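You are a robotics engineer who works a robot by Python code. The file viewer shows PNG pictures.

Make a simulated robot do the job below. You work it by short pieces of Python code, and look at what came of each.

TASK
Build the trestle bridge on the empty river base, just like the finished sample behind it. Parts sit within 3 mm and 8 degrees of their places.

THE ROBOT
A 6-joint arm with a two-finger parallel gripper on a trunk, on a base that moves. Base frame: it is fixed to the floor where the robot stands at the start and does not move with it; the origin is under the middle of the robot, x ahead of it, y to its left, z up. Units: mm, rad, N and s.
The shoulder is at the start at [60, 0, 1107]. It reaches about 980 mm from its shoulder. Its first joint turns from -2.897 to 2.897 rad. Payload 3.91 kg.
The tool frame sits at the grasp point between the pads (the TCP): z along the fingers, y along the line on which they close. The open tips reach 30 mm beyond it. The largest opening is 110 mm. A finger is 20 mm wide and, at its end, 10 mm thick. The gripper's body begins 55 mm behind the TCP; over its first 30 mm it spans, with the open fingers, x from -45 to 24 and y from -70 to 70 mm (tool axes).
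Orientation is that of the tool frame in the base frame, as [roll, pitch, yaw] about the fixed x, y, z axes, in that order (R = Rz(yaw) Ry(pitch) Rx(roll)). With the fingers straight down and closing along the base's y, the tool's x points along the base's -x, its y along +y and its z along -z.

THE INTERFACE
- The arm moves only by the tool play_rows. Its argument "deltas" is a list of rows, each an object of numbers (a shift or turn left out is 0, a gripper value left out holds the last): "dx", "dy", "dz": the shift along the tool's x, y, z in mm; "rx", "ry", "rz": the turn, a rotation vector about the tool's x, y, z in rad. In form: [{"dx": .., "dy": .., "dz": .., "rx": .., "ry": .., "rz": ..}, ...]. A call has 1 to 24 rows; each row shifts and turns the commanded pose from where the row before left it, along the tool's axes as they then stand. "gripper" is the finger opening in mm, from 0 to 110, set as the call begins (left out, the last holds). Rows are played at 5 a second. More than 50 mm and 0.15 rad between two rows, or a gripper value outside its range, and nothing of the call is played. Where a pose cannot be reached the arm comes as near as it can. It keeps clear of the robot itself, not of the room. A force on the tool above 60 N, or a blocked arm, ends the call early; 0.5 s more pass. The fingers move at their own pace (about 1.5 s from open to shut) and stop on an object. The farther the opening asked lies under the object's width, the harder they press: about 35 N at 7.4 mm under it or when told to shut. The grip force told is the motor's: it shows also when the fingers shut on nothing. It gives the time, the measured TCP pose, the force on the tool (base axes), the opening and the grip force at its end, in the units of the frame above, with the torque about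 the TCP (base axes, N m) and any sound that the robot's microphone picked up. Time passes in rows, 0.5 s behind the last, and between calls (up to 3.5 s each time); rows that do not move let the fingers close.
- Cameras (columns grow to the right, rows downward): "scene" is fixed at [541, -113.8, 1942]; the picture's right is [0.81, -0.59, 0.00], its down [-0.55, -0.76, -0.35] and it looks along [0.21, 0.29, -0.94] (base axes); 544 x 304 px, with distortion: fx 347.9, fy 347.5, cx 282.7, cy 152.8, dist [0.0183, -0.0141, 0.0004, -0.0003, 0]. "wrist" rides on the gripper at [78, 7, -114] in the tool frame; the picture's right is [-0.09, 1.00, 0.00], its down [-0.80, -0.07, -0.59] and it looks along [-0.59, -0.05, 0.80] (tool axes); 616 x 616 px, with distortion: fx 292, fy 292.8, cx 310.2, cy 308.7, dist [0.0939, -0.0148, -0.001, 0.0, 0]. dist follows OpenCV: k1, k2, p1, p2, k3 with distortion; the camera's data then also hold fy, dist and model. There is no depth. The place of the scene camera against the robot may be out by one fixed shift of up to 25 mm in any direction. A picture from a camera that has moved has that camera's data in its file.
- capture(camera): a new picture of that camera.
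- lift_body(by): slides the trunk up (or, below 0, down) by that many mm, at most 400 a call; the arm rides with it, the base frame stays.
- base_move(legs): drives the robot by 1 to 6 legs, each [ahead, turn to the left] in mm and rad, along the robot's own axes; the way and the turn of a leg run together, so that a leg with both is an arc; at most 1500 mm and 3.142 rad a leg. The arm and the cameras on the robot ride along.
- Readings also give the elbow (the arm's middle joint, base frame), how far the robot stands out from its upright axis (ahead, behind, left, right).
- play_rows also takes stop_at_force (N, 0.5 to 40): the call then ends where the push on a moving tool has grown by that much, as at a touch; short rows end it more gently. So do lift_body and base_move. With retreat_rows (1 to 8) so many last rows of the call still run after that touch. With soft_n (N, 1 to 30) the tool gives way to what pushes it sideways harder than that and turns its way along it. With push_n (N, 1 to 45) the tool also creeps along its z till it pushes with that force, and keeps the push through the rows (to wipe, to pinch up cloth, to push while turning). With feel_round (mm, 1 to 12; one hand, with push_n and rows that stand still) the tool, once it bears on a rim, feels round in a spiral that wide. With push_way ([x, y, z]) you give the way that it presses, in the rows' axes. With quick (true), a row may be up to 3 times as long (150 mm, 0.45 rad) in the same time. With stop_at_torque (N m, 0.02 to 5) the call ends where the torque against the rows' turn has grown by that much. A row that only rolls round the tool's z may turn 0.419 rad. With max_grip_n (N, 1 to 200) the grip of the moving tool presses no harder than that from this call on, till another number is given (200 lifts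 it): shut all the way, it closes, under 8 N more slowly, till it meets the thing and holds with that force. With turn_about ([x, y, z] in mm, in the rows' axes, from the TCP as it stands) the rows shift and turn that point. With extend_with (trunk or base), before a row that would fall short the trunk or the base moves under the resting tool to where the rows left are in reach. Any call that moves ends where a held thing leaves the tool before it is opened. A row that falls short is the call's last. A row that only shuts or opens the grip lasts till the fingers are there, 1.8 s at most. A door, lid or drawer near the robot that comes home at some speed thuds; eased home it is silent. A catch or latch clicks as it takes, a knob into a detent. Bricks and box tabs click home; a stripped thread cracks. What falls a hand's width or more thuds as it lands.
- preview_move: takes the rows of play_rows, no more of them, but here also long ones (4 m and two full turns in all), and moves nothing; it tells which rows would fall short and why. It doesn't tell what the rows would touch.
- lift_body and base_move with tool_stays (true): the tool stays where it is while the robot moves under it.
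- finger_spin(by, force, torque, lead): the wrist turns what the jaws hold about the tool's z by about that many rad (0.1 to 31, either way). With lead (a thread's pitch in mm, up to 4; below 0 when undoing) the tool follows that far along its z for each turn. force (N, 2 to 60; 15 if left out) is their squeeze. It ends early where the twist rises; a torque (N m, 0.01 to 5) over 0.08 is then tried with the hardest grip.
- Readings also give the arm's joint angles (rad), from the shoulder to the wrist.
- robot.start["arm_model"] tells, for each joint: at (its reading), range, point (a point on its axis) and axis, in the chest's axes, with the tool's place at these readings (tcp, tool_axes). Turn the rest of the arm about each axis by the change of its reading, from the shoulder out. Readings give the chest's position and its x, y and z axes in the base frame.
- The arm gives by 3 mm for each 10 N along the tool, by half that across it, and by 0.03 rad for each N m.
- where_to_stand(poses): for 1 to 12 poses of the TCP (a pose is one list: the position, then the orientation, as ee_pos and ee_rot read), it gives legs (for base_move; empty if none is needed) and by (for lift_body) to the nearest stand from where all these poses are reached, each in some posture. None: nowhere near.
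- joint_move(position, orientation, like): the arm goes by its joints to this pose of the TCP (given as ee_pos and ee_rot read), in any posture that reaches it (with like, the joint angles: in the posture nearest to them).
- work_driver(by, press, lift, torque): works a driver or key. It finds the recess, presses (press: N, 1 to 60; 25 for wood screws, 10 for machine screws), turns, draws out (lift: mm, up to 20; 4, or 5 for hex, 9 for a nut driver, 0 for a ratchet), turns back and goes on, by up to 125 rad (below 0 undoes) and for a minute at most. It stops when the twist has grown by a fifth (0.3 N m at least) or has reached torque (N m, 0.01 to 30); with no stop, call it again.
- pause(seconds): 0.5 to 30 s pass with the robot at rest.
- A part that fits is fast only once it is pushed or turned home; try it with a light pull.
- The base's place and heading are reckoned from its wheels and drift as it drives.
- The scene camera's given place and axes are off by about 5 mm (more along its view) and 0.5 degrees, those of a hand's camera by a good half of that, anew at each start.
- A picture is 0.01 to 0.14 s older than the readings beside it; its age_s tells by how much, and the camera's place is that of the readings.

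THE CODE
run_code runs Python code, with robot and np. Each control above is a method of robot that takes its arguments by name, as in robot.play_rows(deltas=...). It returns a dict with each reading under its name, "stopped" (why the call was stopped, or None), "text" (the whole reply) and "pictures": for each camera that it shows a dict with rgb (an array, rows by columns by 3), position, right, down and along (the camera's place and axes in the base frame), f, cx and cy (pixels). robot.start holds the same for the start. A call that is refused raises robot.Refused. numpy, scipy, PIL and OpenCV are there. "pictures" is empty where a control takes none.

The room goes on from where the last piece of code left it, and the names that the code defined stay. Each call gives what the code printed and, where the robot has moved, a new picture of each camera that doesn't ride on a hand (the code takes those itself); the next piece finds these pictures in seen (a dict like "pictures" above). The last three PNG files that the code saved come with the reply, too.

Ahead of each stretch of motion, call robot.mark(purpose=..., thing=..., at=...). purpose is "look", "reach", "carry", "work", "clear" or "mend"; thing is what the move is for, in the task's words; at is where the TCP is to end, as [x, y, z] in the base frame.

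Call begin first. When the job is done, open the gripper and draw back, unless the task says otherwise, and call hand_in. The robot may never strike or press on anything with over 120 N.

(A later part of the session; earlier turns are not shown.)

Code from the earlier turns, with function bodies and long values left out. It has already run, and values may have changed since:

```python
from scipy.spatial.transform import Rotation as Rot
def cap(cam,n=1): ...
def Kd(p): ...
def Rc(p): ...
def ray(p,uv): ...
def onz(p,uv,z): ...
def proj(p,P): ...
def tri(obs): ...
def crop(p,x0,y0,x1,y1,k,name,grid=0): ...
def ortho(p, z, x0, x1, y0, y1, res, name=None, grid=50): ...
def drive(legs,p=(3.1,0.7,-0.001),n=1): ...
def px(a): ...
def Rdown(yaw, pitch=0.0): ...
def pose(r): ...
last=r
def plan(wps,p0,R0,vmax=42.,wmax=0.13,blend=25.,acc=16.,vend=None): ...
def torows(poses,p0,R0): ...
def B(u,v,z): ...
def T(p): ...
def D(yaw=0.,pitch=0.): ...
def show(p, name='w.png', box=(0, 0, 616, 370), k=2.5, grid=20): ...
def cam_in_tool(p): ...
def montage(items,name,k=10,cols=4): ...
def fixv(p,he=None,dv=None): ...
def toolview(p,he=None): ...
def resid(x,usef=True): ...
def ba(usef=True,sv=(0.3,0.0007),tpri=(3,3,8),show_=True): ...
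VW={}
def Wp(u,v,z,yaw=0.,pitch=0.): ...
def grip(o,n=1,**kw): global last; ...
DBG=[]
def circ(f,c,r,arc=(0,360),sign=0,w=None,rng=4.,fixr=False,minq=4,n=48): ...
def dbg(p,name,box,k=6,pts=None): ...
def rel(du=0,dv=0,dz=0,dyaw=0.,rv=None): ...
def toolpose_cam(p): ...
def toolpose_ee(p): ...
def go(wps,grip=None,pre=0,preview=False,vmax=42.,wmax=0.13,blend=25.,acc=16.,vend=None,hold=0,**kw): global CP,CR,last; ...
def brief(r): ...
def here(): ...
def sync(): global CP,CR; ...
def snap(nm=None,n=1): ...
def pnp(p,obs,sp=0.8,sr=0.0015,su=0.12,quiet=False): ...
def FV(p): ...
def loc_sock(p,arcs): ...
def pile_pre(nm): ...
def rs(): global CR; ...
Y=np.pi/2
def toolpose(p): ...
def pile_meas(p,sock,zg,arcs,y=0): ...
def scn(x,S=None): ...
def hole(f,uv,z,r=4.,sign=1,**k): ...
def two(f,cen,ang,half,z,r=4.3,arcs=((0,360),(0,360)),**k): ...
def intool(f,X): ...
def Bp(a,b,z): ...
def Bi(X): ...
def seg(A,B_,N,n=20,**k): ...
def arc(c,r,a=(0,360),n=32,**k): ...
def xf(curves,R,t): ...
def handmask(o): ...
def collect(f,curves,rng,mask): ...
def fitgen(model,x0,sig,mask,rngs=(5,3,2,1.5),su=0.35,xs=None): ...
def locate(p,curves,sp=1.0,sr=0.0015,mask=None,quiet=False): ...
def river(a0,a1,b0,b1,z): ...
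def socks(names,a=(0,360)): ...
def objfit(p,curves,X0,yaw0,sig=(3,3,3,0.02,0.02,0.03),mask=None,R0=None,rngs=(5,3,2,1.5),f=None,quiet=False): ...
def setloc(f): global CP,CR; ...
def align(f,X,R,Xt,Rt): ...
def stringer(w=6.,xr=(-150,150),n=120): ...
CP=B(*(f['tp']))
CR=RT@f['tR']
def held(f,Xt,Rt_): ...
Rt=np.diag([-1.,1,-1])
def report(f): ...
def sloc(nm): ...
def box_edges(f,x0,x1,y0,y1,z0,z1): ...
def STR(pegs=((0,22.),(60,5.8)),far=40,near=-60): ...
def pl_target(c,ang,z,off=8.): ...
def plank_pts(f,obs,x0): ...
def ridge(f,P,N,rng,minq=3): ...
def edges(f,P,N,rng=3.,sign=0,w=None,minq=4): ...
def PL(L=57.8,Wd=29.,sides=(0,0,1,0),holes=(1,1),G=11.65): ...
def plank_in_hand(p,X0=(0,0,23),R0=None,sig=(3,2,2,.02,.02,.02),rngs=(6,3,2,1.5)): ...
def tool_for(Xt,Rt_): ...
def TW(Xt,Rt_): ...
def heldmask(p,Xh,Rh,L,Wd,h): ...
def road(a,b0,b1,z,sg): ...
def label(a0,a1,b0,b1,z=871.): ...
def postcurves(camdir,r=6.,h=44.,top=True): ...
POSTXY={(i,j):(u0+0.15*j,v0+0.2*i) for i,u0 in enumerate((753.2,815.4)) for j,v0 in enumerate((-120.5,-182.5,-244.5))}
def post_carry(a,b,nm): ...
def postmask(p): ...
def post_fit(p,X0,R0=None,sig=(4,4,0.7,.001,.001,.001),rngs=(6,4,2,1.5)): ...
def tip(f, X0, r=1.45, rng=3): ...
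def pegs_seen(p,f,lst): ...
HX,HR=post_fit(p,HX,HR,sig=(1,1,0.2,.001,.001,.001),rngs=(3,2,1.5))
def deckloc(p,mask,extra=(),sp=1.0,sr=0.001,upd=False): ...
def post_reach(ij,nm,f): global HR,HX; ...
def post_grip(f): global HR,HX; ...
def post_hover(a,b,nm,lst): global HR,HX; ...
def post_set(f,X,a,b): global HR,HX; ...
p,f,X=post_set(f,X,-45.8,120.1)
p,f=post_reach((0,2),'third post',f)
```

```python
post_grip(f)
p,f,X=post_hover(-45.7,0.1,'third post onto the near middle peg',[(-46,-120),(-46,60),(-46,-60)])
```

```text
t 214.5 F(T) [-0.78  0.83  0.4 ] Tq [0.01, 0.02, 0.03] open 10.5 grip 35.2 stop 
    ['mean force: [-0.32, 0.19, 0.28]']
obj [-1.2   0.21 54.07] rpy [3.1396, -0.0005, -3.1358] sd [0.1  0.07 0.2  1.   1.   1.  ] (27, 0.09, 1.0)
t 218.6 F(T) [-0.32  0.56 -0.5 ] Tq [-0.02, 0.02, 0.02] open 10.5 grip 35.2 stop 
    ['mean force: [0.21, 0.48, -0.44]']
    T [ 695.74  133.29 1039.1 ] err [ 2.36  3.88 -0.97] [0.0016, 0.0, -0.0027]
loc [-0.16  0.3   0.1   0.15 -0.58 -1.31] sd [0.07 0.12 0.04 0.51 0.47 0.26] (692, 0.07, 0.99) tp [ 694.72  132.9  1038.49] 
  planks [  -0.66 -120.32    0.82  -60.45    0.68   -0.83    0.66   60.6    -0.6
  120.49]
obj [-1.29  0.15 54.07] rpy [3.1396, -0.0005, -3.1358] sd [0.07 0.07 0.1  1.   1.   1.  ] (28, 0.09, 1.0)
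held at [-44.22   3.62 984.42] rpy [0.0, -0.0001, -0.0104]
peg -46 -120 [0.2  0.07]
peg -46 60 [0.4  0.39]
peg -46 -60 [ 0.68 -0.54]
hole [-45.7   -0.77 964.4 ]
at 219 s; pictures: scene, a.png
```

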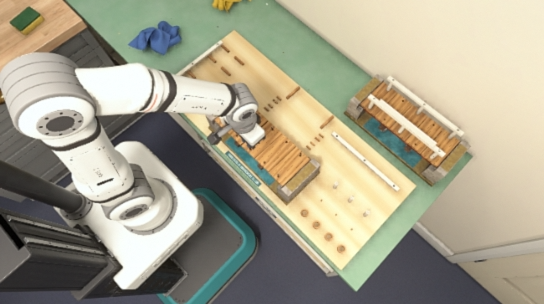

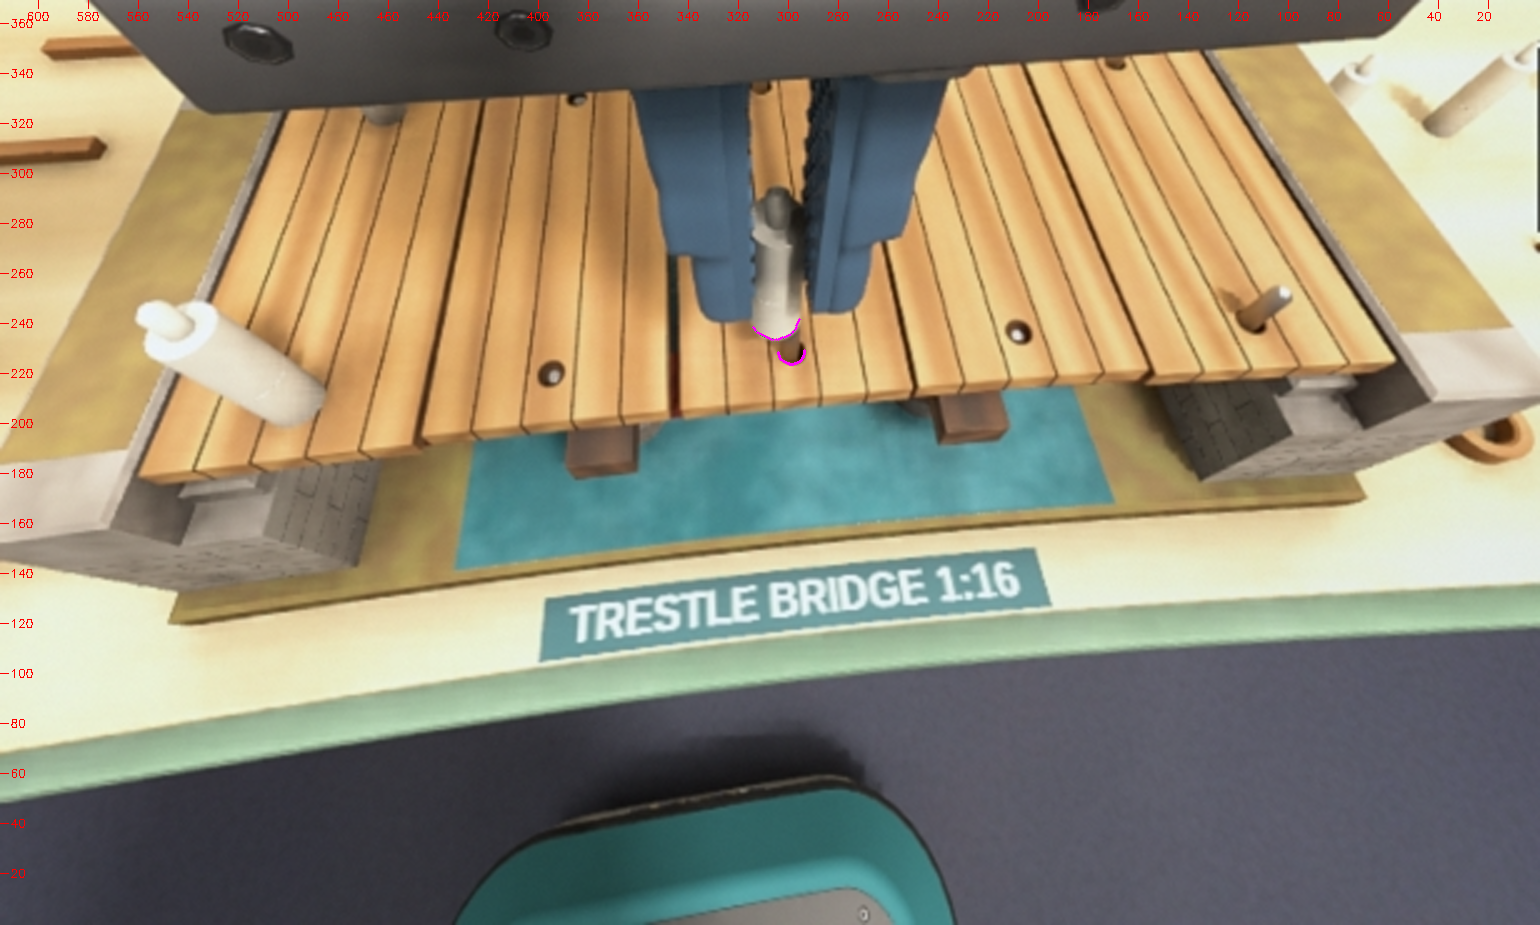

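```python
p,f,X=post_set(f,X,-45.7,0.0)
assert X[2]<966.3
p,f=post_reach((1,2),'fourth post',f)
```

```text
t 220.1 F(T) [0.5  1.24 0.2 ] Tq [0.02, 0.0, 0.0] open 10.5 grip 34.6 stop stopped in row 5: the force on the tool changed by as much as was aske
    T [ 693.25  127.81 1033.6 ] err [-0.02 -1.45  0.  ] [-0.0004, 0.0006, 0.0018]
loc [-0.33  0.27  0.28  0.14 -0.71 -2.62] sd [0.07 0.11 0.04 0.5  0.49 0.27] (656, 0.07, 0.99) tp [ 693.09  127.63 1033.45] 
  planks [  -0.66 -120.66    0.71  -60.75    0.69   -1.11    0.48   60.29   -0.6
  120.13]
obj [-1.26  0.3  54.08] rpy [3.1396, -0.0005, -3.1358] sd [0.07 0.08 0.1  1.   1.   1.  ] (27, 0.14, 1.0)
held at [-45.88  -1.45 979.38] rpy [0.0006, -0.0006, -0.0107]
Traceback (most recent call last):
  File "code116", line 3, in <module>
    assert X[2]<966.3
           ^^^^^^^^^^
AssertionError
at 220 s; pictures: scene, b.png
```

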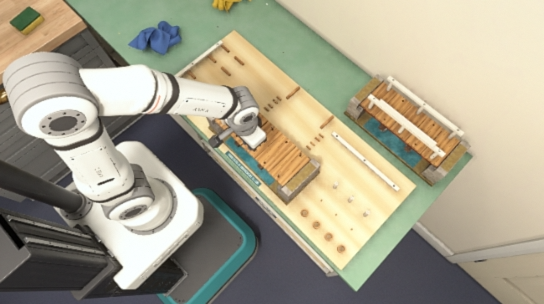

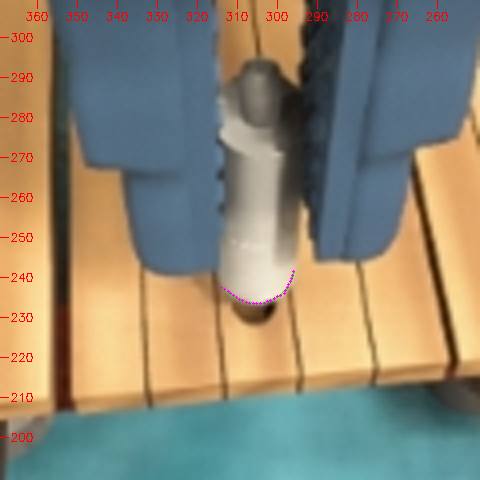

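```python
p,f,X=post_set(f,X,-45.8,-0.4)
assert X[2]<966.3
p,f=post_reach((1,2),'fourth post',f)
```

```text
t 222.0 F(T) [-0.71  0.01  0.4 ] Tq [-0.03, 0.0, 0.01] open 10.5 grip 35.0 stop stopped in row 7: the force on the tool changed by as much as was aske
    T [ 692.14  128.5  1018.9 ] err [-1.02 -0.19  0.  ] [0.004, 0.0031, 0.0012]
loc [ 0.01  0.15  0.09  0.29 -1.58 -0.98] sd [0.08 0.1  0.04 0.47 0.57 0.3 ] (588, 0.06, 1.0) tp [ 693.34  128.11 1018.9 ] 
  planks [  -0.66 -120.68    0.78  -60.81    0.69   -1.13    0.51   60.27   -0.6
  120.11]
obj [-1.35  0.21 54.07] rpy [3.1396, -0.0005, -3.1358] sd [0.07 0.1  0.1  1.   1.   1.  ] (24, 0.09, 0.88)
held at [-45.58  -0.84 964.83] rpy [0.0049, 0.0001, -0.0109]
t 226.3 F(T) [ 0.53 -0.49 -1.  ] Tq [0.01, 0.02, 0.01] open 30.3 grip 0.0 stop 
    ['mean force: [-0.33, 0.13, 0.27]']
    T [ 816.39 -245.21  923.8 ] err [ 0.69 -0.91  0.3 ] [-0.0026, 0.004, -0.0004]
obj [-0.04  2.5  53.1 ] rpy [-3.1403, 0.0031, 3.1406] sd [0.13 0.06 0.3  1.   1.   1.  ] (30, 0.05, 1.0)
at 226 s; pictures: scene, b.png, a.png
```

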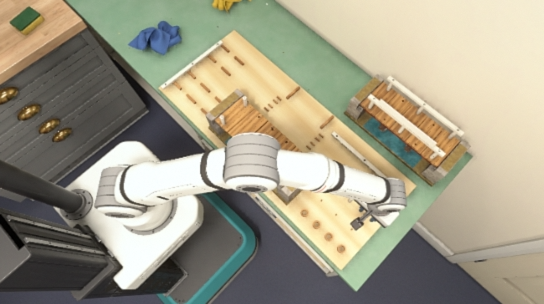

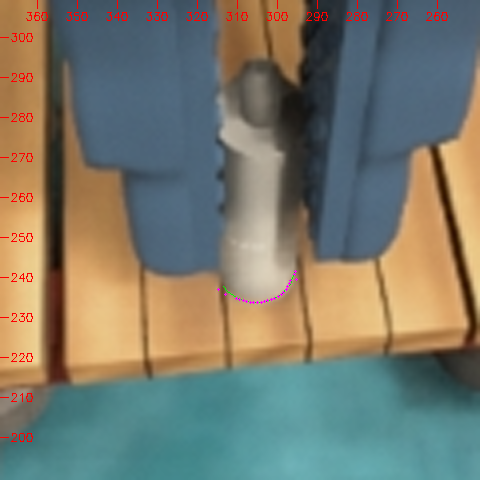

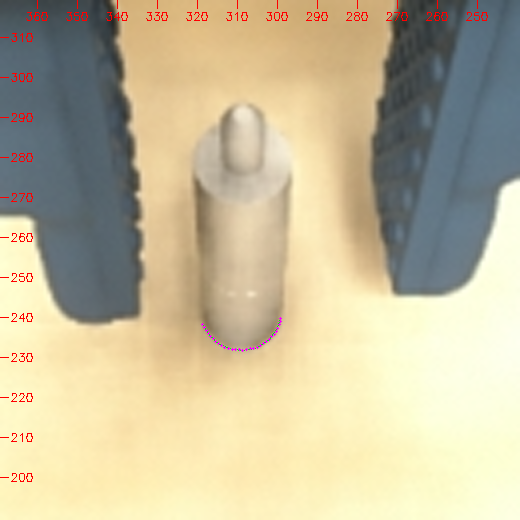

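```python
def post_set(f,X,a,b):
    global HX,HR
    setloc(f); d_=Bp(a,b,0)-X; d1=float(np.clip(X[2]-984,0.3,4))
    w1=rel(d_[0],d_[1],-d1); w2=(w1[0]+[0,0,-(X[2]-964.4-d1)-3],w1[1])
    go([w1,w2],vmax=4,blend=1,acc=3,stop_at_force=10,hold=1)
    p=snap(); DBG.clear(); f=deckloc(p,postmask(p)); DBG.clear()
    HX,HR=post_fit(p,HX,HR,sig=(1,1,0.1,.001,.001,.001),rngs=(3,2,1.5)); X,R=report(f); dbg(p,'b.png',(250,190,370,310),4); return p,f,X
post_grip(f)
p,f,X=post_hover(46.3,-0.2,'fourth post onto the far middle peg',[(46,-120),(46,60),(46,-60)])
```

```text
t 226.9 F(T) [0.03 0.2  0.4 ] Tq [0.0, -0.01, 0.01] open 30.3 grip 0.0 stop 
    T [ 816.13 -243.65  925.1 ] err [0.06 0.15 1.49] [-0.0013, 0.0009, 0.0006]
t 227.7 F(T) [ 0.05 -0.31 -0.9 ] Tq [-0.03, 0.03, 0.0] open 10.3 grip 35.0 stop 
    ['mean force: [0.08, -0.14, 0.06]']
obj [ 0.54 -0.04 53.54] rpy [-3.1403, 0.0031, 3.1406] sd [0.1  0.08 0.2  1.   1.   1.  ] (29, 0.13, 0.97)
t 232.0 F(T) [ 0.07 -0.82 -0.3 ] Tq [0.01, 0.0, -0.01] open 10.3 grip 35.0 stop 
    ['mean force: [0.07, -0.14, -0.29]']
    T [ 783.73  130.11 1039.8 ] err [-3.38  0.35  0.26] [0.0006, -0.004, -0.0037]
loc [ 0.89  1.03 -0.08  0.04 -0.05 -1.3 ] sd [0.09 0.11 0.05 0.53 0.88 0.34] (702, 0.07, 0.99) tp [ 785.4   130.44 1039.7 ] 
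  planks [  -0.66 -120.66    0.9   -60.79    0.69   -1.04    0.67   60.36   -0.6
  120.23]
obj [ 0.45  0.02 53.54] rpy [-3.1403, 0.0031, 3.1406] sd [0.07 0.09 0.1  1.   1.   1.  ] (28, 0.13, 0.89)
held at [ 44.91   0.62 986.15] rpy [0.0025, -0.0074, -0.0037]
peg 46 -120 [ 0.29 -0.44]
peg 46 60 [ 0.34 -0.14]
peg 46 -60 [ 0.75 -1.03]
hole [ 46.17  -0.72 964.4 ]
at 232 s; pictures: scene, a.png
```

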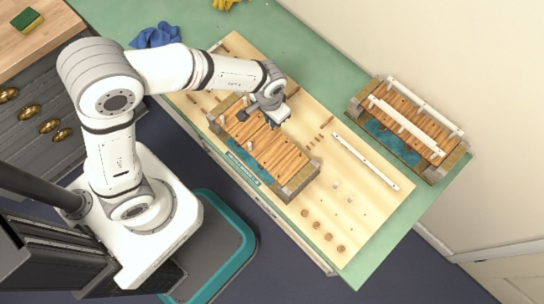

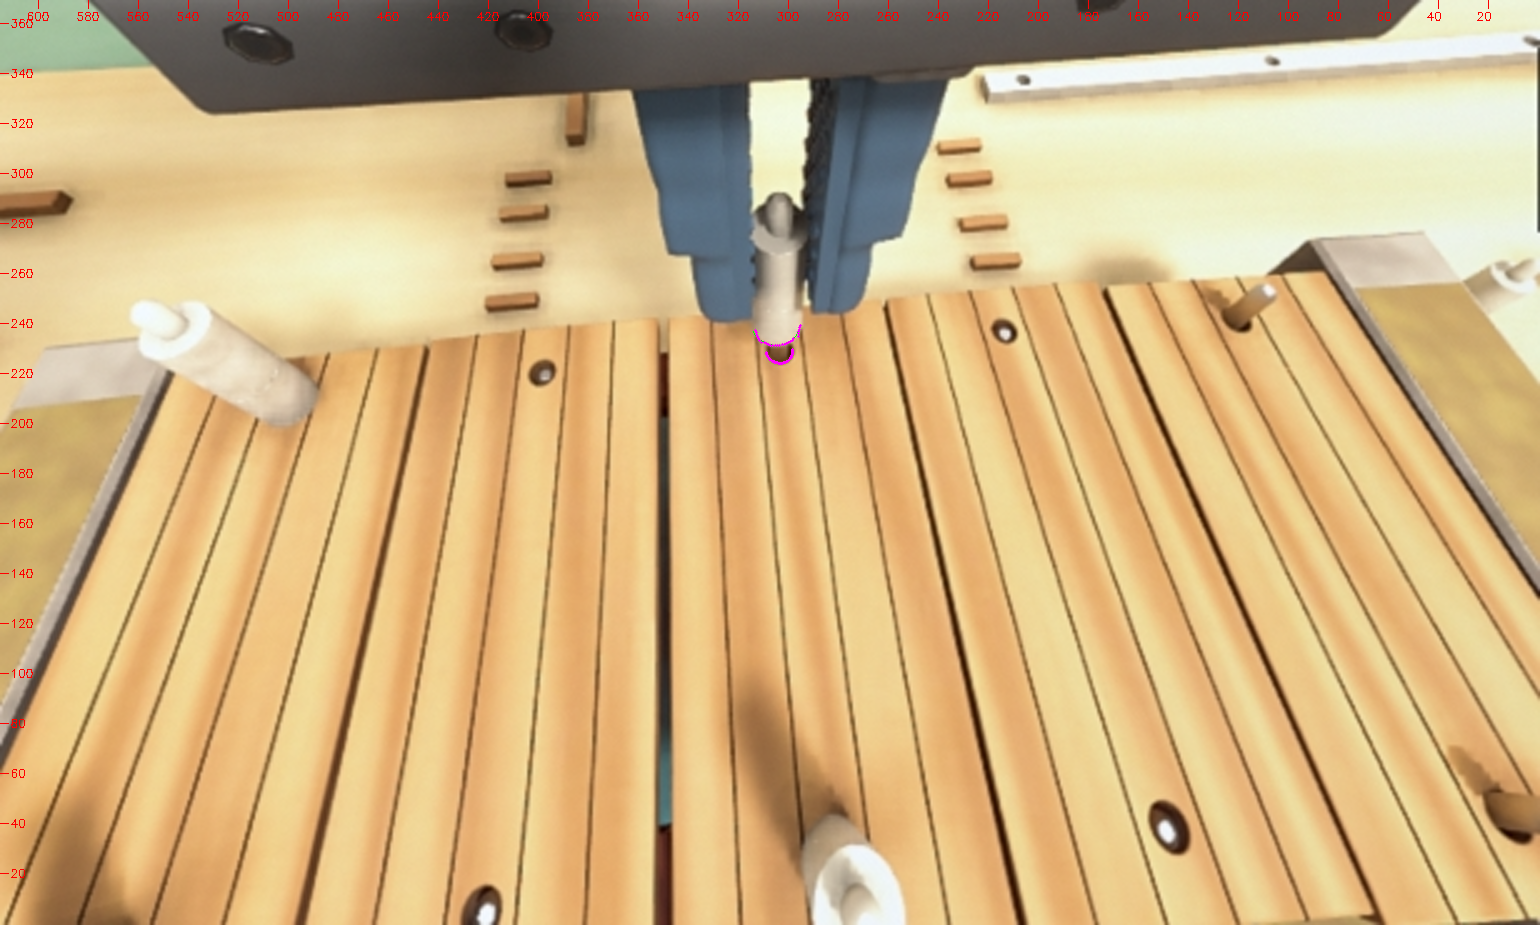

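```python
VW['po4']=p
p,f,X=post_set(f,X,46.2,-0.45)
assert X[2]<966.3
p,f=post_reach((1,1),'fifth post',f)
```

```text
t 234.0 F(T) [ 1.81 -0.69  7.6 ] Tq [0.03, -0.06, 0.0] open 10.3 grip 35.2 stop 
    T [ 787.22  129.75 1018.  ] err [0.53 0.37 3.05] [-0.0038, -0.0046, 0.002]
loc [-0.64 -0.03 -0.03  0.66  0.2  -1.87] sd [0.09 0.12 0.06 0.52 0.89 0.41] (599, 0.06, 0.99) tp [ 786.85  129.74 1017.83] 
  planks [  -0.66 -120.46    0.93  -60.54    0.68   -0.77    0.66   60.65   -0.6
  120.52]
obj [ 0.35  0.04 53.54] rpy [-3.1403, 0.0031, 3.1406] sd [0.08 0.12 0.1  1.   1.   1.  ] (23, 0.07, 0.74)
held at [ 46.74  -0.13 964.29] rpy [0.0014, -0.0127, -0.0039]
t 238.6 F(T) [ 0.02  0.1  -0.2 ] Tq [0.03, -0.01, -0.04] open 30.5 grip 0.1 stop 
    ['mean force: [0.25, -0.17, -0.2]']
    T [ 817.25 -183.88  918.4 ] err [ 1.7  -1.58 -5.1 ] [-0.0006, 0.004, -0.0004]
obj [ 1.32  2.43 47.26] rpy [3.1415, 0.003, -3.1412] sd [0.13 0.06 0.3  1.   1.   1.  ] (30, 0.05, 1.0)
at 239 s; pictures: scene, b.png, a.png
```

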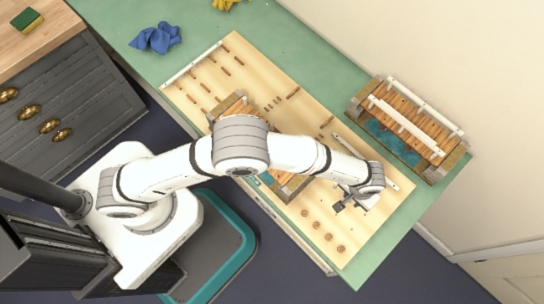

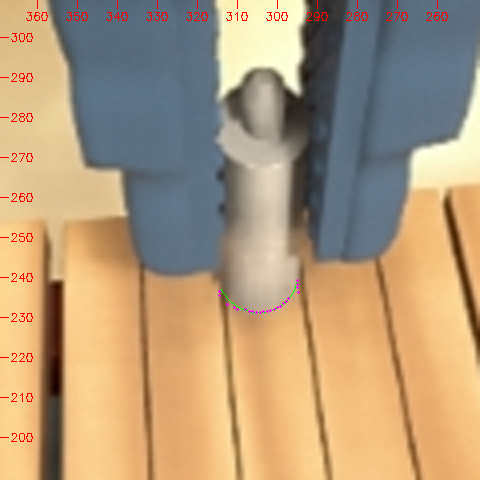

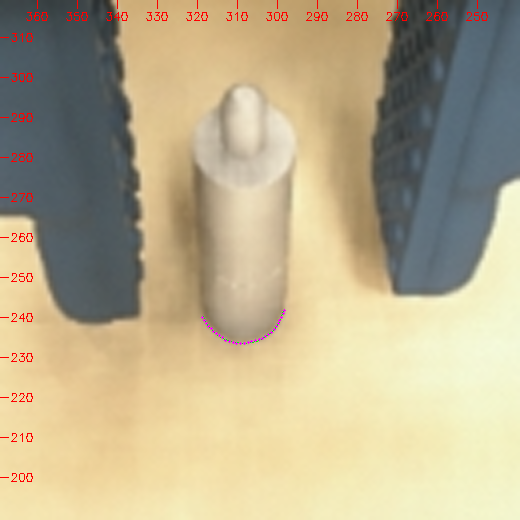

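```python
post_grip(f)
p,f,X=post_hover(-45.8,-120.2,'fifth post onto the near right peg',[(-46,-60),(-46,60)])
```

```text
t 239.2 F(T) [-0.43 -0.13  0.4 ] Tq [0.01, 0.01, 0.01] open 30.5 grip 0.0 stop 
    T [ 817.61 -181.    918.2 ] err [-0.26  0.68  0.43] [-0.0007, 0.001, -0.0008]
t 239.9 F(T) [-0.13 -0.18  0.9 ] Tq [-0.01, -0.03, 0.0] open 10.6 grip 35.5 stop 
    ['mean force: [0.31, -0.08, 0.38]']
obj [ 1.47  0.   47.58] rpy [3.1415, 0.003, -3.1412] sd [0.09 0.06 0.2  1.   1.   1.  ] (29, 0.05, 1.0)
t 243.3 F(T) [ 0.09 -0.72 -0.8 ] Tq [-0.01, 0.02, -0.02] open 10.6 grip 35.0 stop 
    ['mean force: [0.32, 0.11, -0.35]']
    T [ 696.86   13.22 1038.3 ] err [0.39 3.9  4.72] [-0.0016, 0.005, -0.0047]
loc [-0.86 -0.55  0.63 -0.9  -1.27 -0.52] sd [0.1  0.13 0.16 0.74 0.64 0.36] (532, 0.08, 0.98) tp [ 696.08   12.07 1038.56] 
  planks [  -0.66 -120.59    0.84  -60.7     0.68   -0.9     0.74   60.52   -0.6
  120.78]
obj [ 1.38 -0.05 47.58] rpy [3.1415, 0.003, -3.1412] sd [0.07 0.08 0.1  1.   1.   1.  ] (29, 0.12, 0.86)
held at [ -46.22 -117.55  990.98] rpy [-0.0011, -0.0004, -0.0059]
peg -46 -60 [ 0.37 -0.45]
hole [ -46.54 -120.69  964.4 ]
at 243 s; pictures: scene, a.png
```

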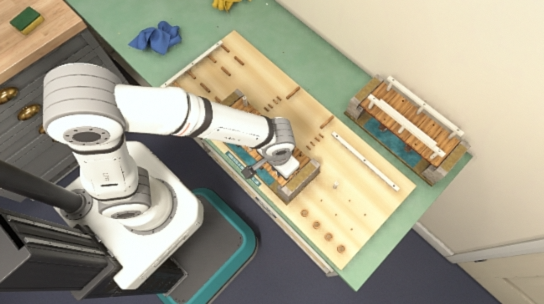

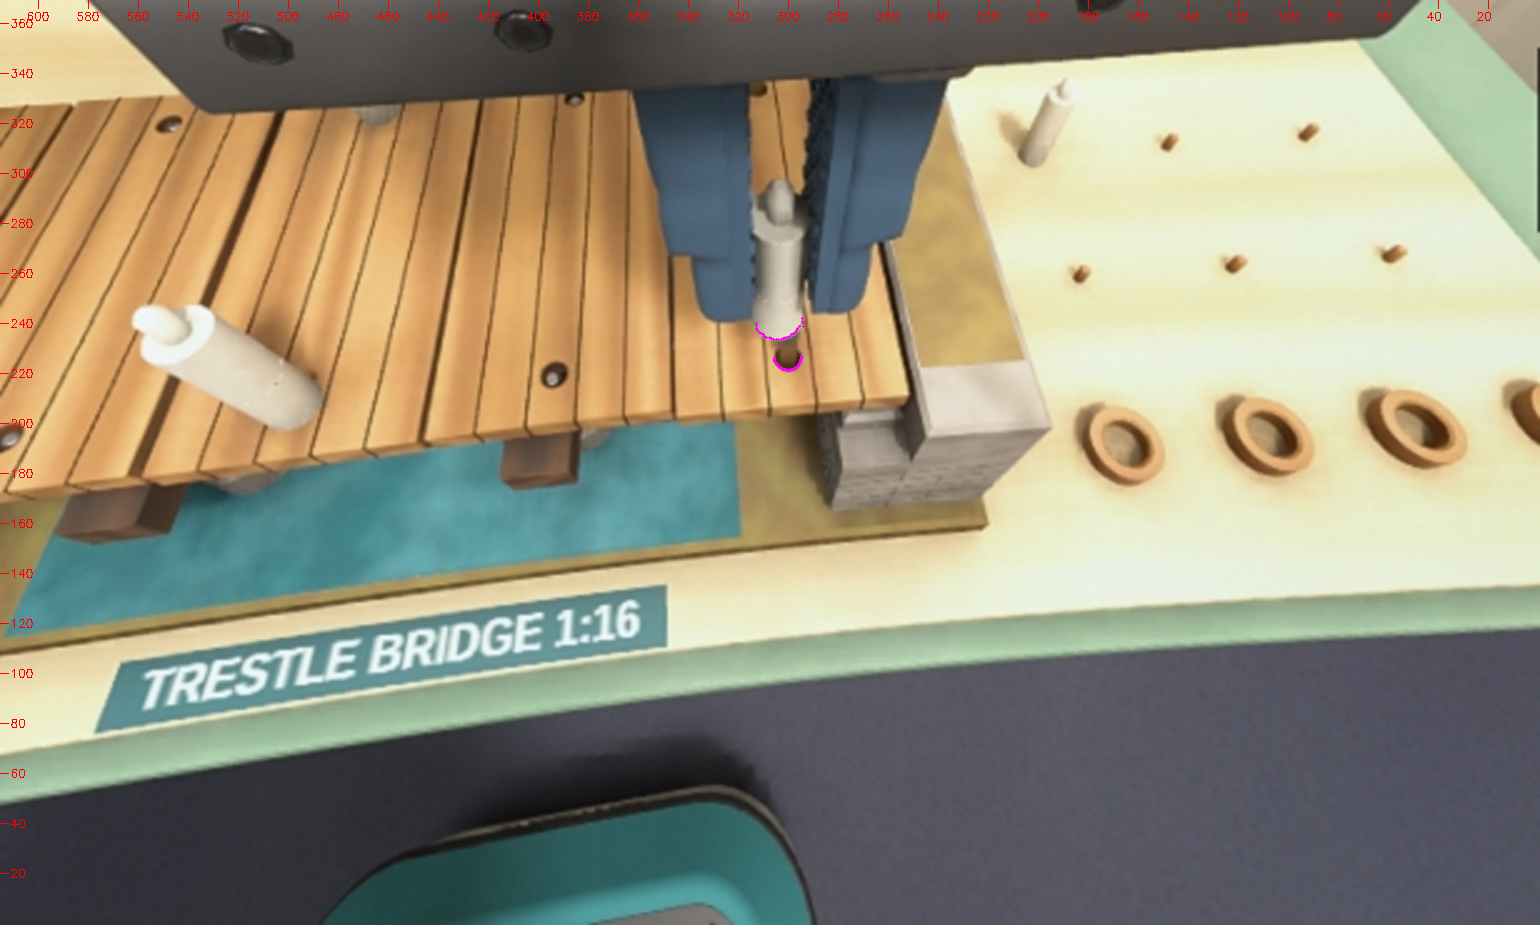

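```python
print(last['text'])
p=snap(); DBG.clear(); f=deckloc(p,postmask(p)); X,R=report(f)
```

```text
clock: 243.3
ee_pos: [686.1, 122.7, 1038.3]
ee_rot: [-3.14, -0.005, -2.984]
wrist_force: [0.2, -0.7, -0.8]
mean force: [0.32, 0.11, -0.35]
wrist_torque: [-0.01, 0.02, -0.02]
opening: 10.6
grasp_force: 35.0
joint angles: [0.585, 0.175, 0.0, 2.239, -0.005, 0.731, -0.548]
elbow: [432.1, 225.2, 1494.7]
joints allow a turn about the tool's z of: [3.491, -2.443]
trunk travel left (down, up): [-532.0, 78.0]
robot x, y, heading: [278.7, 256.4, 0.193]
stands out: [438.0, 260.0, 270.0, 267.0]
chest position: [274.3, 256.3, 1107.2]
chest axes: [[0.9818, 0.19, -0.0001], [-0.19, 0.9818, 0.0], [0.0001, 0.0, 1.0]]
loc [-0.85 -0.56  0.63 -0.88 -1.23 -0.51] sd [0.1  0.13 0.16 0.74 0.64 0.36] (532, 0.08, 0.98) tp [ 696.08   12.06 1038.56] 
  planks [  -0.66 -120.59    0.84  -60.7     0.68   -0.9     0.74   60.52   -0.6
  120.77]
held at [ -46.21 -117.56  990.98] rpy [-0.001, -0.0003, -0.0058]
at 243 s; pictures: none, as the robot has not moved
```

```python
p,f,X=post_set(f,X,-46.0,-120.35)
```

```text
t 245.6 F(T) [ 0.51 -0.59  1.6 ] Tq [-0.06, -0.01, 0.0] open 10.6 grip 34.9 stop stopped in row 9: the force on the tool changed by as much as was aske
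    T [ 697.03   10.46 1011.6 ] err [0.72 1.19 0.  ] [-0.0006, 0.0023, 0.0007]
loc [ 0.22 -0.28  0.53  0.33 -2.32 -1.23] sd [0.1  0.11 0.14 0.73 0.71 0.37] (424, 0.09, 1.0) tp [ 696.74    9.88 1012.83] 
  planks [  -0.66 -120.29    0.78  -60.25    0.68   -0.35    0.76   61.01   -0.6
  120.9 ]
obj [ 1.32  0.08 47.58] rpy [3.1415, 0.003, -3.1412] sd [0.07 0.1  0.1  1.   1.   1.  ] (24, 0.11, 0.92)
held at [ -45.44 -119.63  965.25] rpy [-0.0014, -0.0015, -0.0055]
at 246 s; pictures: scene, b.png
```

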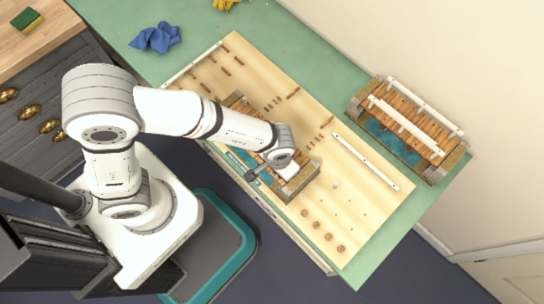

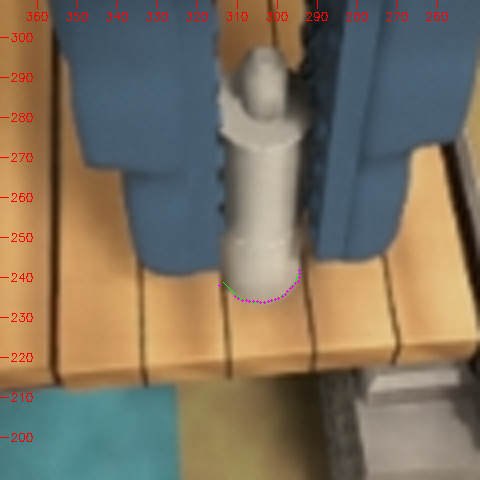

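```python
p,f=post_reach((1,0),'sixth post',f); print(HX)
```

```text
t 249.2 F(T) [0.19 1.19 0.1 ] Tq [-0.01, -0.03, 0.0] open 30.4 grip 0.1 stop 
    ['mean force: [0.02, 0.1, -0.28]']
    T [ 815.62 -119.72  924.4 ] err [0.22 0.58 0.9 ] [-0.0016, 0.005, -0.0004]
obj [ 0.66  1.06 53.88] rpy [-3.1413, 0.0042, -3.1412] sd [0.13 0.07 0.3  1.   1.   1.  ] (30, 0.12, 1.0)
[ 0.66  1.06 53.88]
at 249 s; pictures: scene, a.png
```

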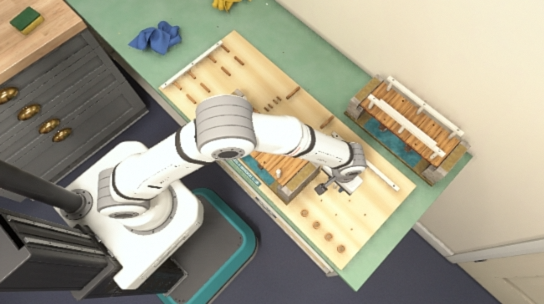

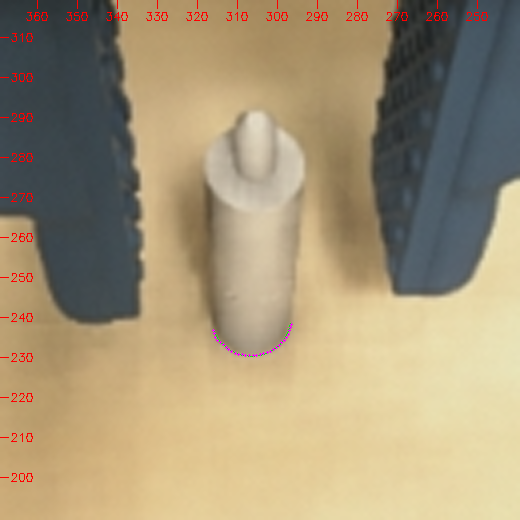

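```python
post_grip(f)
p,f,X=post_hover(46.3,-120.4,'sixth post onto the far right peg',[(46,-60),(46,60)])
```

```text
t 250.2 F(T) [-0.17  1.45  0.  ] Tq [0.03, 0.0, -0.01] open 10.1 grip 34.8 stop 
    ['mean force: [-0.14, 0.34, 0.08]']
obj [ 0.69  0.25 53.73] rpy [-3.1413, 0.0042, -3.1412] sd [0.09 0.07 0.2  1.   1.   1.  ] (30, 0.1, 0.97)
t 253.1 F(T) [-0.26  0.24 -0.6 ] Tq [-0.01, -0.01, 0.01] open 10.1 grip 34.9 stop 
    ['mean force: [0.27, 0.21, -0.29]']
    T [ 788.38    8.66 1037.7 ] err [ 0.59 -0.61 -2.03] [-0.0006, -0.004, -0.0027]
loc [-0.49 -0.32  1.42 -0.53 -0.13  0.36] sd [0.09 0.09 0.09 0.69 0.93 0.7 ] (429, 0.08, 1.0) tp [ 787.66    7.88 1038.8 ] 
  planks [  -0.66 -120.2     0.67  -60.14    0.68   -0.24    1.3    60.95   -0.6
  120.9 ]
obj [ 0.6   0.19 53.73] rpy [-3.1413, 0.0042, -3.1412] sd [0.07 0.07 0.1  1.   1.   1.  ] (29, 0.07, 1.0)
held at [  46.46 -121.8   985.06] rpy [0.0013, -0.0081, -0.0038]
peg 46 -60 [0.33 0.15]
hole [  45.56 -120.36  964.4 ]
at 253 s; pictures: scene, a.png
```

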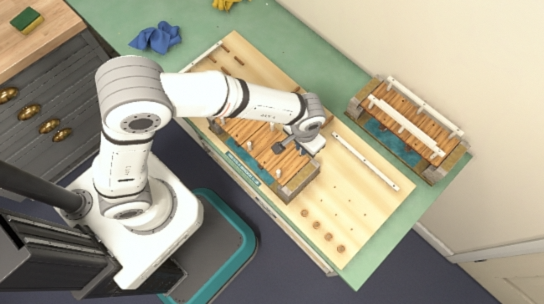

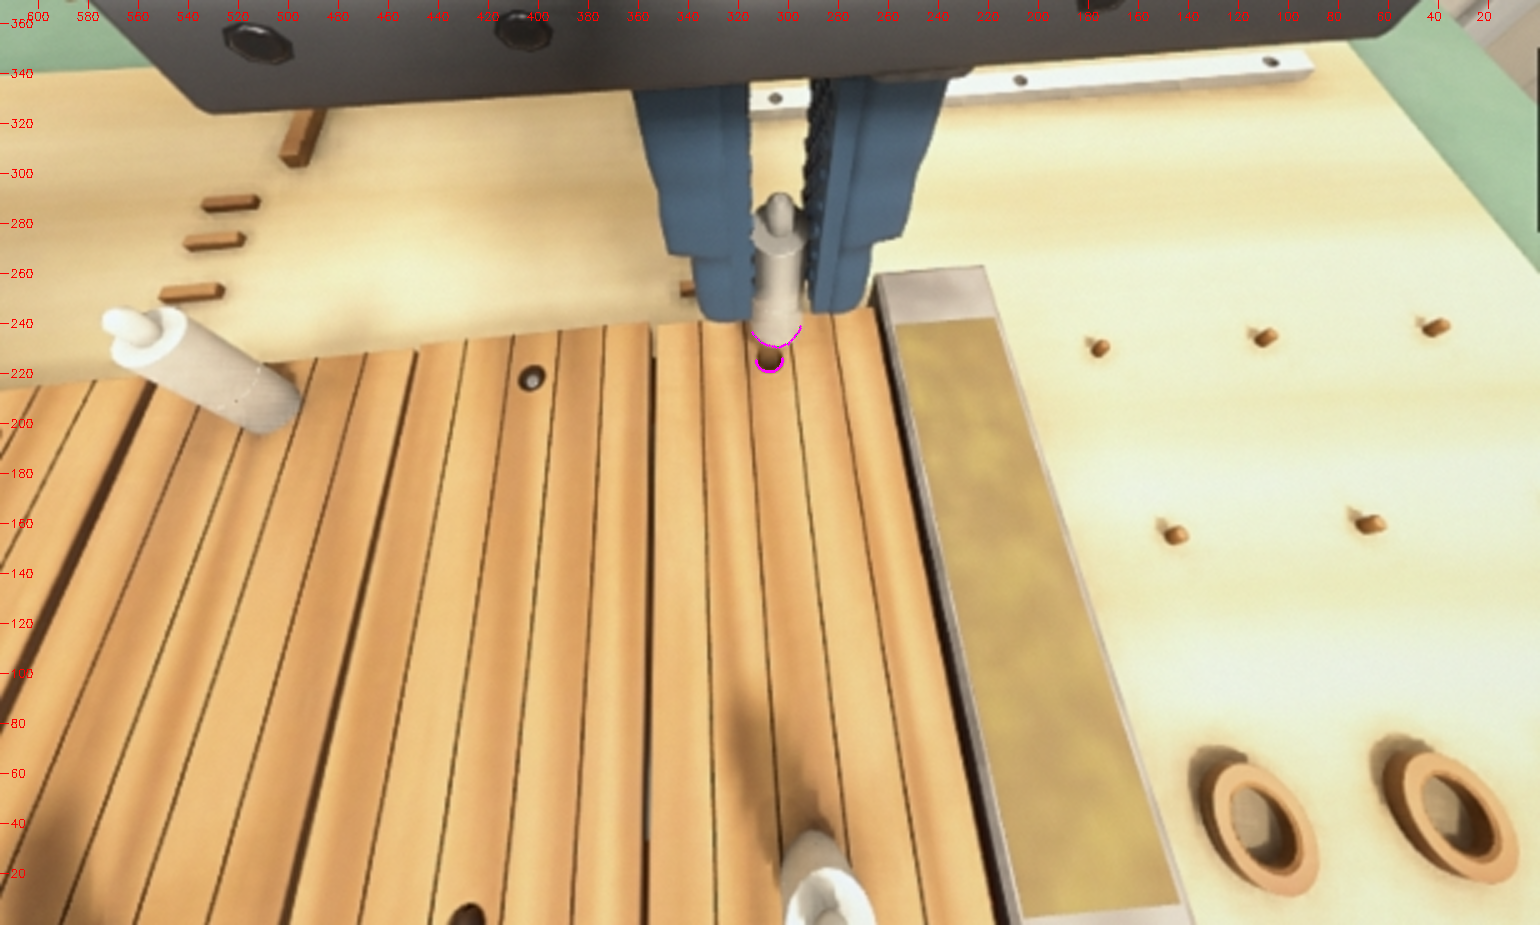

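```python
p,f,X=post_set(f,X,46.2,-120.3)
```

```text
t 254.9 F(T) [-0.15  0.33  6.9 ] Tq [0.02, 0.04, 0.02] open 10.1 grip 34.9 stop 
    T [ 786.89   10.11 1016.5 ] err [-0.5   0.74  1.36] [-0.0036, -0.0002, 0.0007]
loc [-0.5   0.23  0.54  0.01 -0.1   0.09] sd [0.13 0.09 0.13 0.73 0.92 0.66] (377, 0.07, 1.0) tp [ 786.75    9.86 1017.46] 
  planks [  -0.66 -120.09    0.19  -59.98    0.68   -0.08    1.3    61.01   -0.6
  120.9 ]
obj [ 0.53 -0.06 53.73] rpy [-3.1413, 0.0042, -3.1412] sd [0.07 0.12 0.1  1.   1.   1.  ] (19, 0.09, 0.84)
held at [  45.69 -120.14  963.72] rpy [0.0, -0.0091, -0.0041]
at 255 s; pictures: scene, b.png
```

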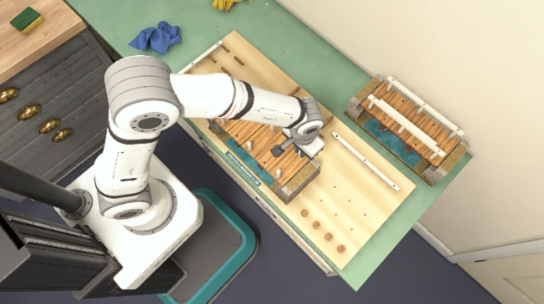

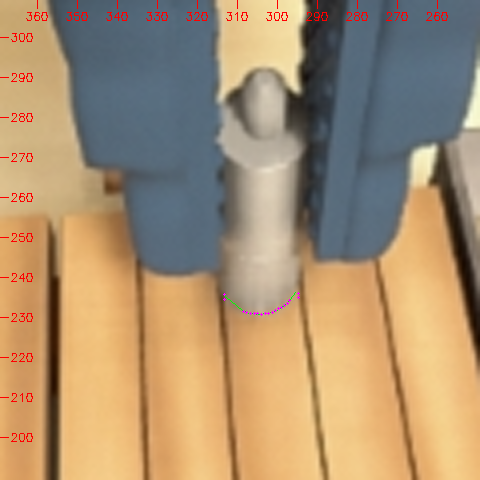

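```python
print(T(CP),T(pose(last)[0]))
u,v,z=here()
go([Wp(u,v,1060),Wp(870,-80,1055,Y*0.6),Wp(948.7,-163.5,990,Y),Wp(948.7,-163.5,925,Y)],blend=20,vend=8,preview=True)
```

```text
[ 787.4     9.38 1015.14] [ 786.89   10.11 1016.5 ]
18 rows
every row is in reach
at 255 s; pictures: scene
```

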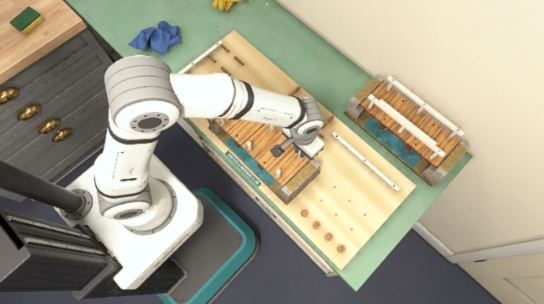

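```python
u,v,z=here()
robot.mark(purpose='reach',thing='first handrail',at=B(948.7,-163.5,898.8).tolist())
go([Wp(u,v,1065),Wp(870,-80,1055,Y*0.6),Wp(948.7,-163.5,985,Y),Wp(948.7,-163.5,922,Y)],grip=32,pre=1,blend=18,vend=8,hold=2)
p=snap('railF'); f=fixv(p); show(p,'a.png',(150,0,460,370),3)
```

```text
t 260.4 F(T) [-0.05 -0.3   0.1 ] Tq [0.0, -0.01, 0.0] open 32.6 grip 0.0 stop 
    ['mean force: [-0.62, 0.25, -0.16]']
    T [ 948.88 -162.32  920.5 ] err [ 0.18  1.18 -1.5 ] [-0.001, 0.0056, -0.0012]
at 260 s; pictures: scene, a.png
```

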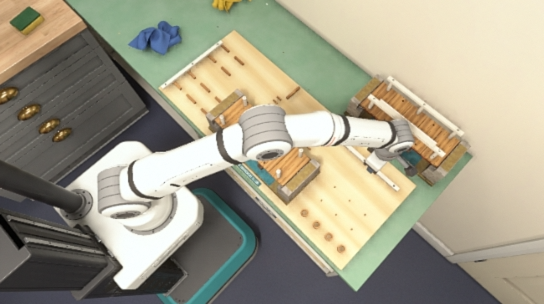

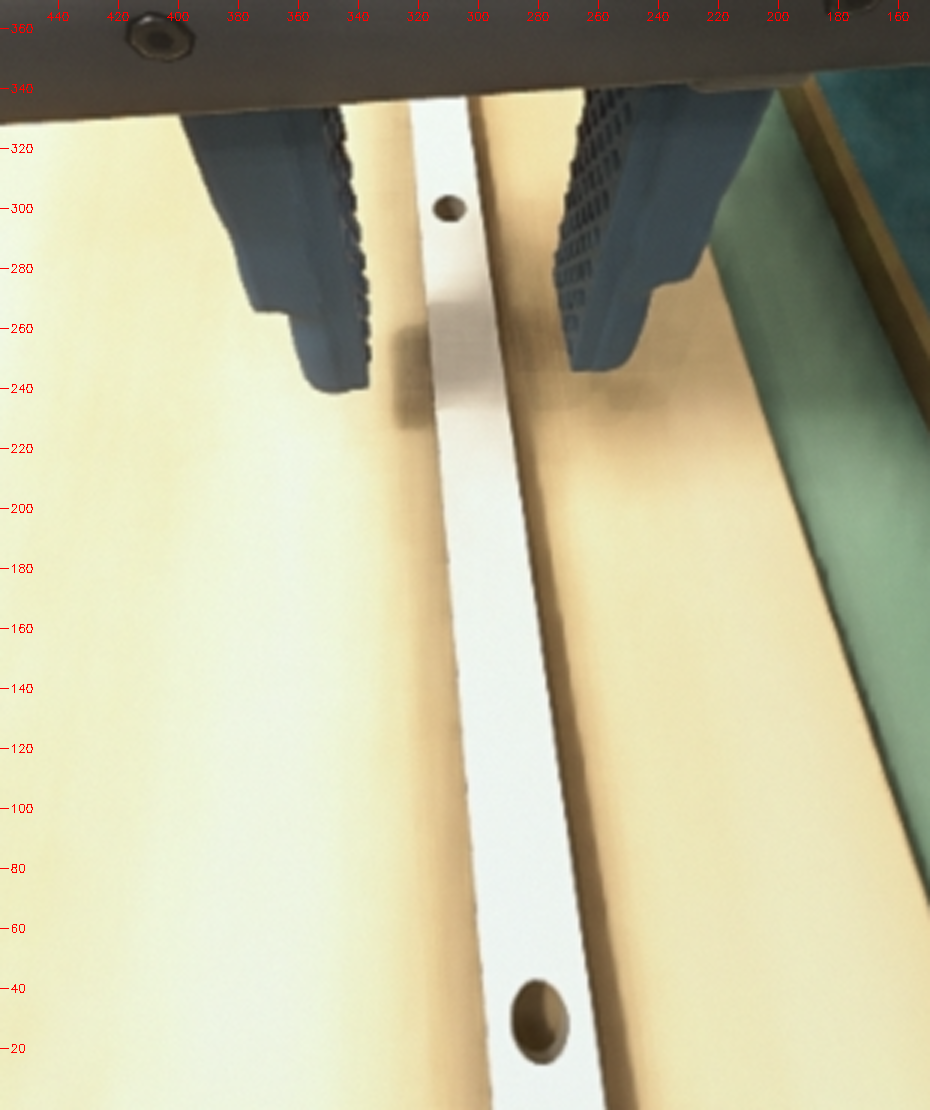

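```python
DBG.clear()
h1=hole(f,(309.5,300),878.5,3.4); h2=hole(f,(279.5,29),878.5,3.6); print(h1,h2,np.linalg.norm(h1[:2]-h2[:2]))
def railcv(w=7.0,r=3.6):
    return [arc((x,0,0),r,sign=1,n=40) for x in(-120,0,120)]+[seg((-128,s*w,0),(128,s*w,0),(0,s,0),n=70,sign=-1) for s in(-1,1)]
def rmodel(x): return f,xf(railcv(x[6],x[7]),Rot.from_rotvec(x[3:6]).as_matrix()@Rot.from_euler('z',Y).as_matrix(),np.r_[h1[:2],878.5]+x[:3])
DBG.clear()
x,sd,q=fitgen(rmodel,[0,0,0,0,0,0,7,3.6],[2,2,2,.003,.003,.03,1,1],handmask(33)); print(x,sd,q)
D0=list(DBG); dbg(p,'a.png',(250,0,310,60),10); DBG.extend(D0); dbg(p,'b.png',(280,270,340,340),10)
```

```text
[ 948.6  -127.96  878.5     3.39    0.03    1.  ] [ 949.09 -248.47  878.5     3.49    0.02    1.  ] 120.51005386301672
[-0.01 -0.43  0.61 -0.   -0.    0.    6.52  3.46] [0.03 0.04 0.1  0.   0.   0.   0.02 0.02] (162, 0.07, 0.99)
at 260 s; pictures: a.png, b.png
```

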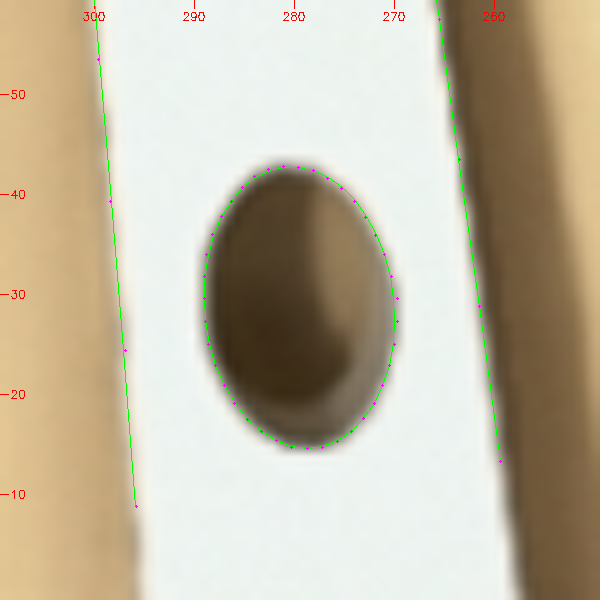

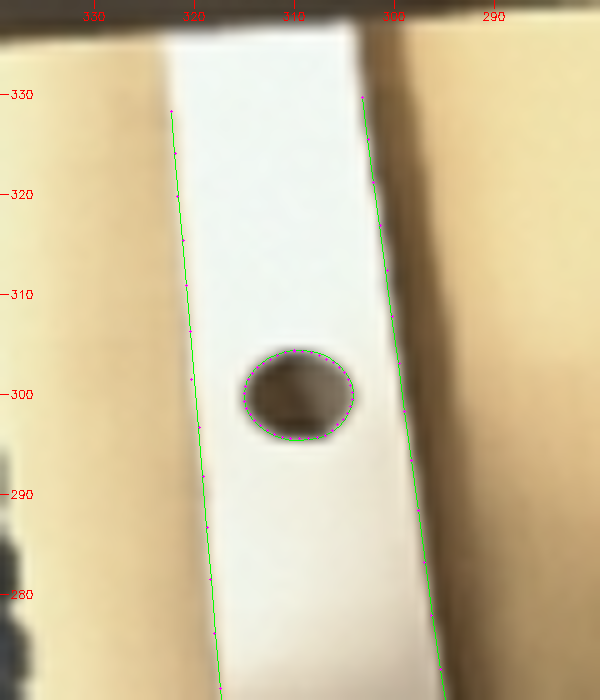

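```python
RC=railcv(6.52,3.46)
XR=np.r_[h1[:2],878.5]+x[:3]; RR=Rot.from_rotvec(x[3:6]).as_matrix()@Rot.from_euler('z',Y).as_matrix()
print(XR,Rot.from_matrix(RR).as_euler('xyz')-[0,0,Y], intool(f,XR), f['tp'], Rot.from_matrix(f['tR']@Rt).as_euler('xyz')-[0,0,Y])
tv=toolview(p)
for off in(30,33,35,38):
    print(off,proj(tv,[(-off,0,20),(120-off+3.5,0,20),(-off-3.5,0,20)]).round(1).tolist())
```

```text
[ 948.59 -128.39  879.11] [-0.  0.  0.] [-33.81  -0.11  41.45] [ 948.7  -162.16  920.59] [ 0.01  0.   -0.  ]
30 [[309.1, 316.1], [272.1, -18.8], [309.6, 320.9]]
33 [[309.6, 320.2], [273.9, -2.7], [310.1, 324.9]]
35 [[309.9, 322.9], [275.0, 7.5], [310.4, 327.6]]
38 [[310.3, 326.9], [276.7, 22.4], [310.8, 331.5]]
at 260 s; pictures: none, as the robot has not moved
```

```python
np.set_printoptions(precision=3,suppress=True)
yw=Rot.from_matrix(RR).as_euler('xyz')[2]; print(yw-Y)
setloc(f); tg=XR+RR@[-36,0,0]
go([Wp(tg[0],tg[1],906,yw),Wp(tg[0],tg[1],897.3,yw)],vmax=5,blend=2,acc=4,vend=2,stop_at_force=2.5,hold=1)
p=snap(); f=fixv(p); DBG.clear()
HX,HR=objfit(p,RC,intool(f,XR),0,R0=f['tR'].T@RR,f=toolview(p),sig=(3,3,2,.003,.01,.02)); print(f['tp']); dbg(p,'a.png',(150,0,460,370),3)
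```

```text
0.0037530693518634806
t 262.2 F(T) [0.063 0.395 1.8  ] Tq [0.0, 0.05, -0.03] open 32.6 grip 0.2 stop 
    T [ 949.844 -163.893  899.7  ] err [1.117 0.494 2.4  ] [-0.002, -0.0056, 0.005]
obj [-35.872   0.038  19.882] rpy [-3.1367, -0.0045, -3.1377] sd [0.039 0.035 0.088 2.986 3.363 0.416] (152, 0.1, 0.99)
[ 949.82  -164.224  899.524]
at 262 s; pictures: scene, a.png
```

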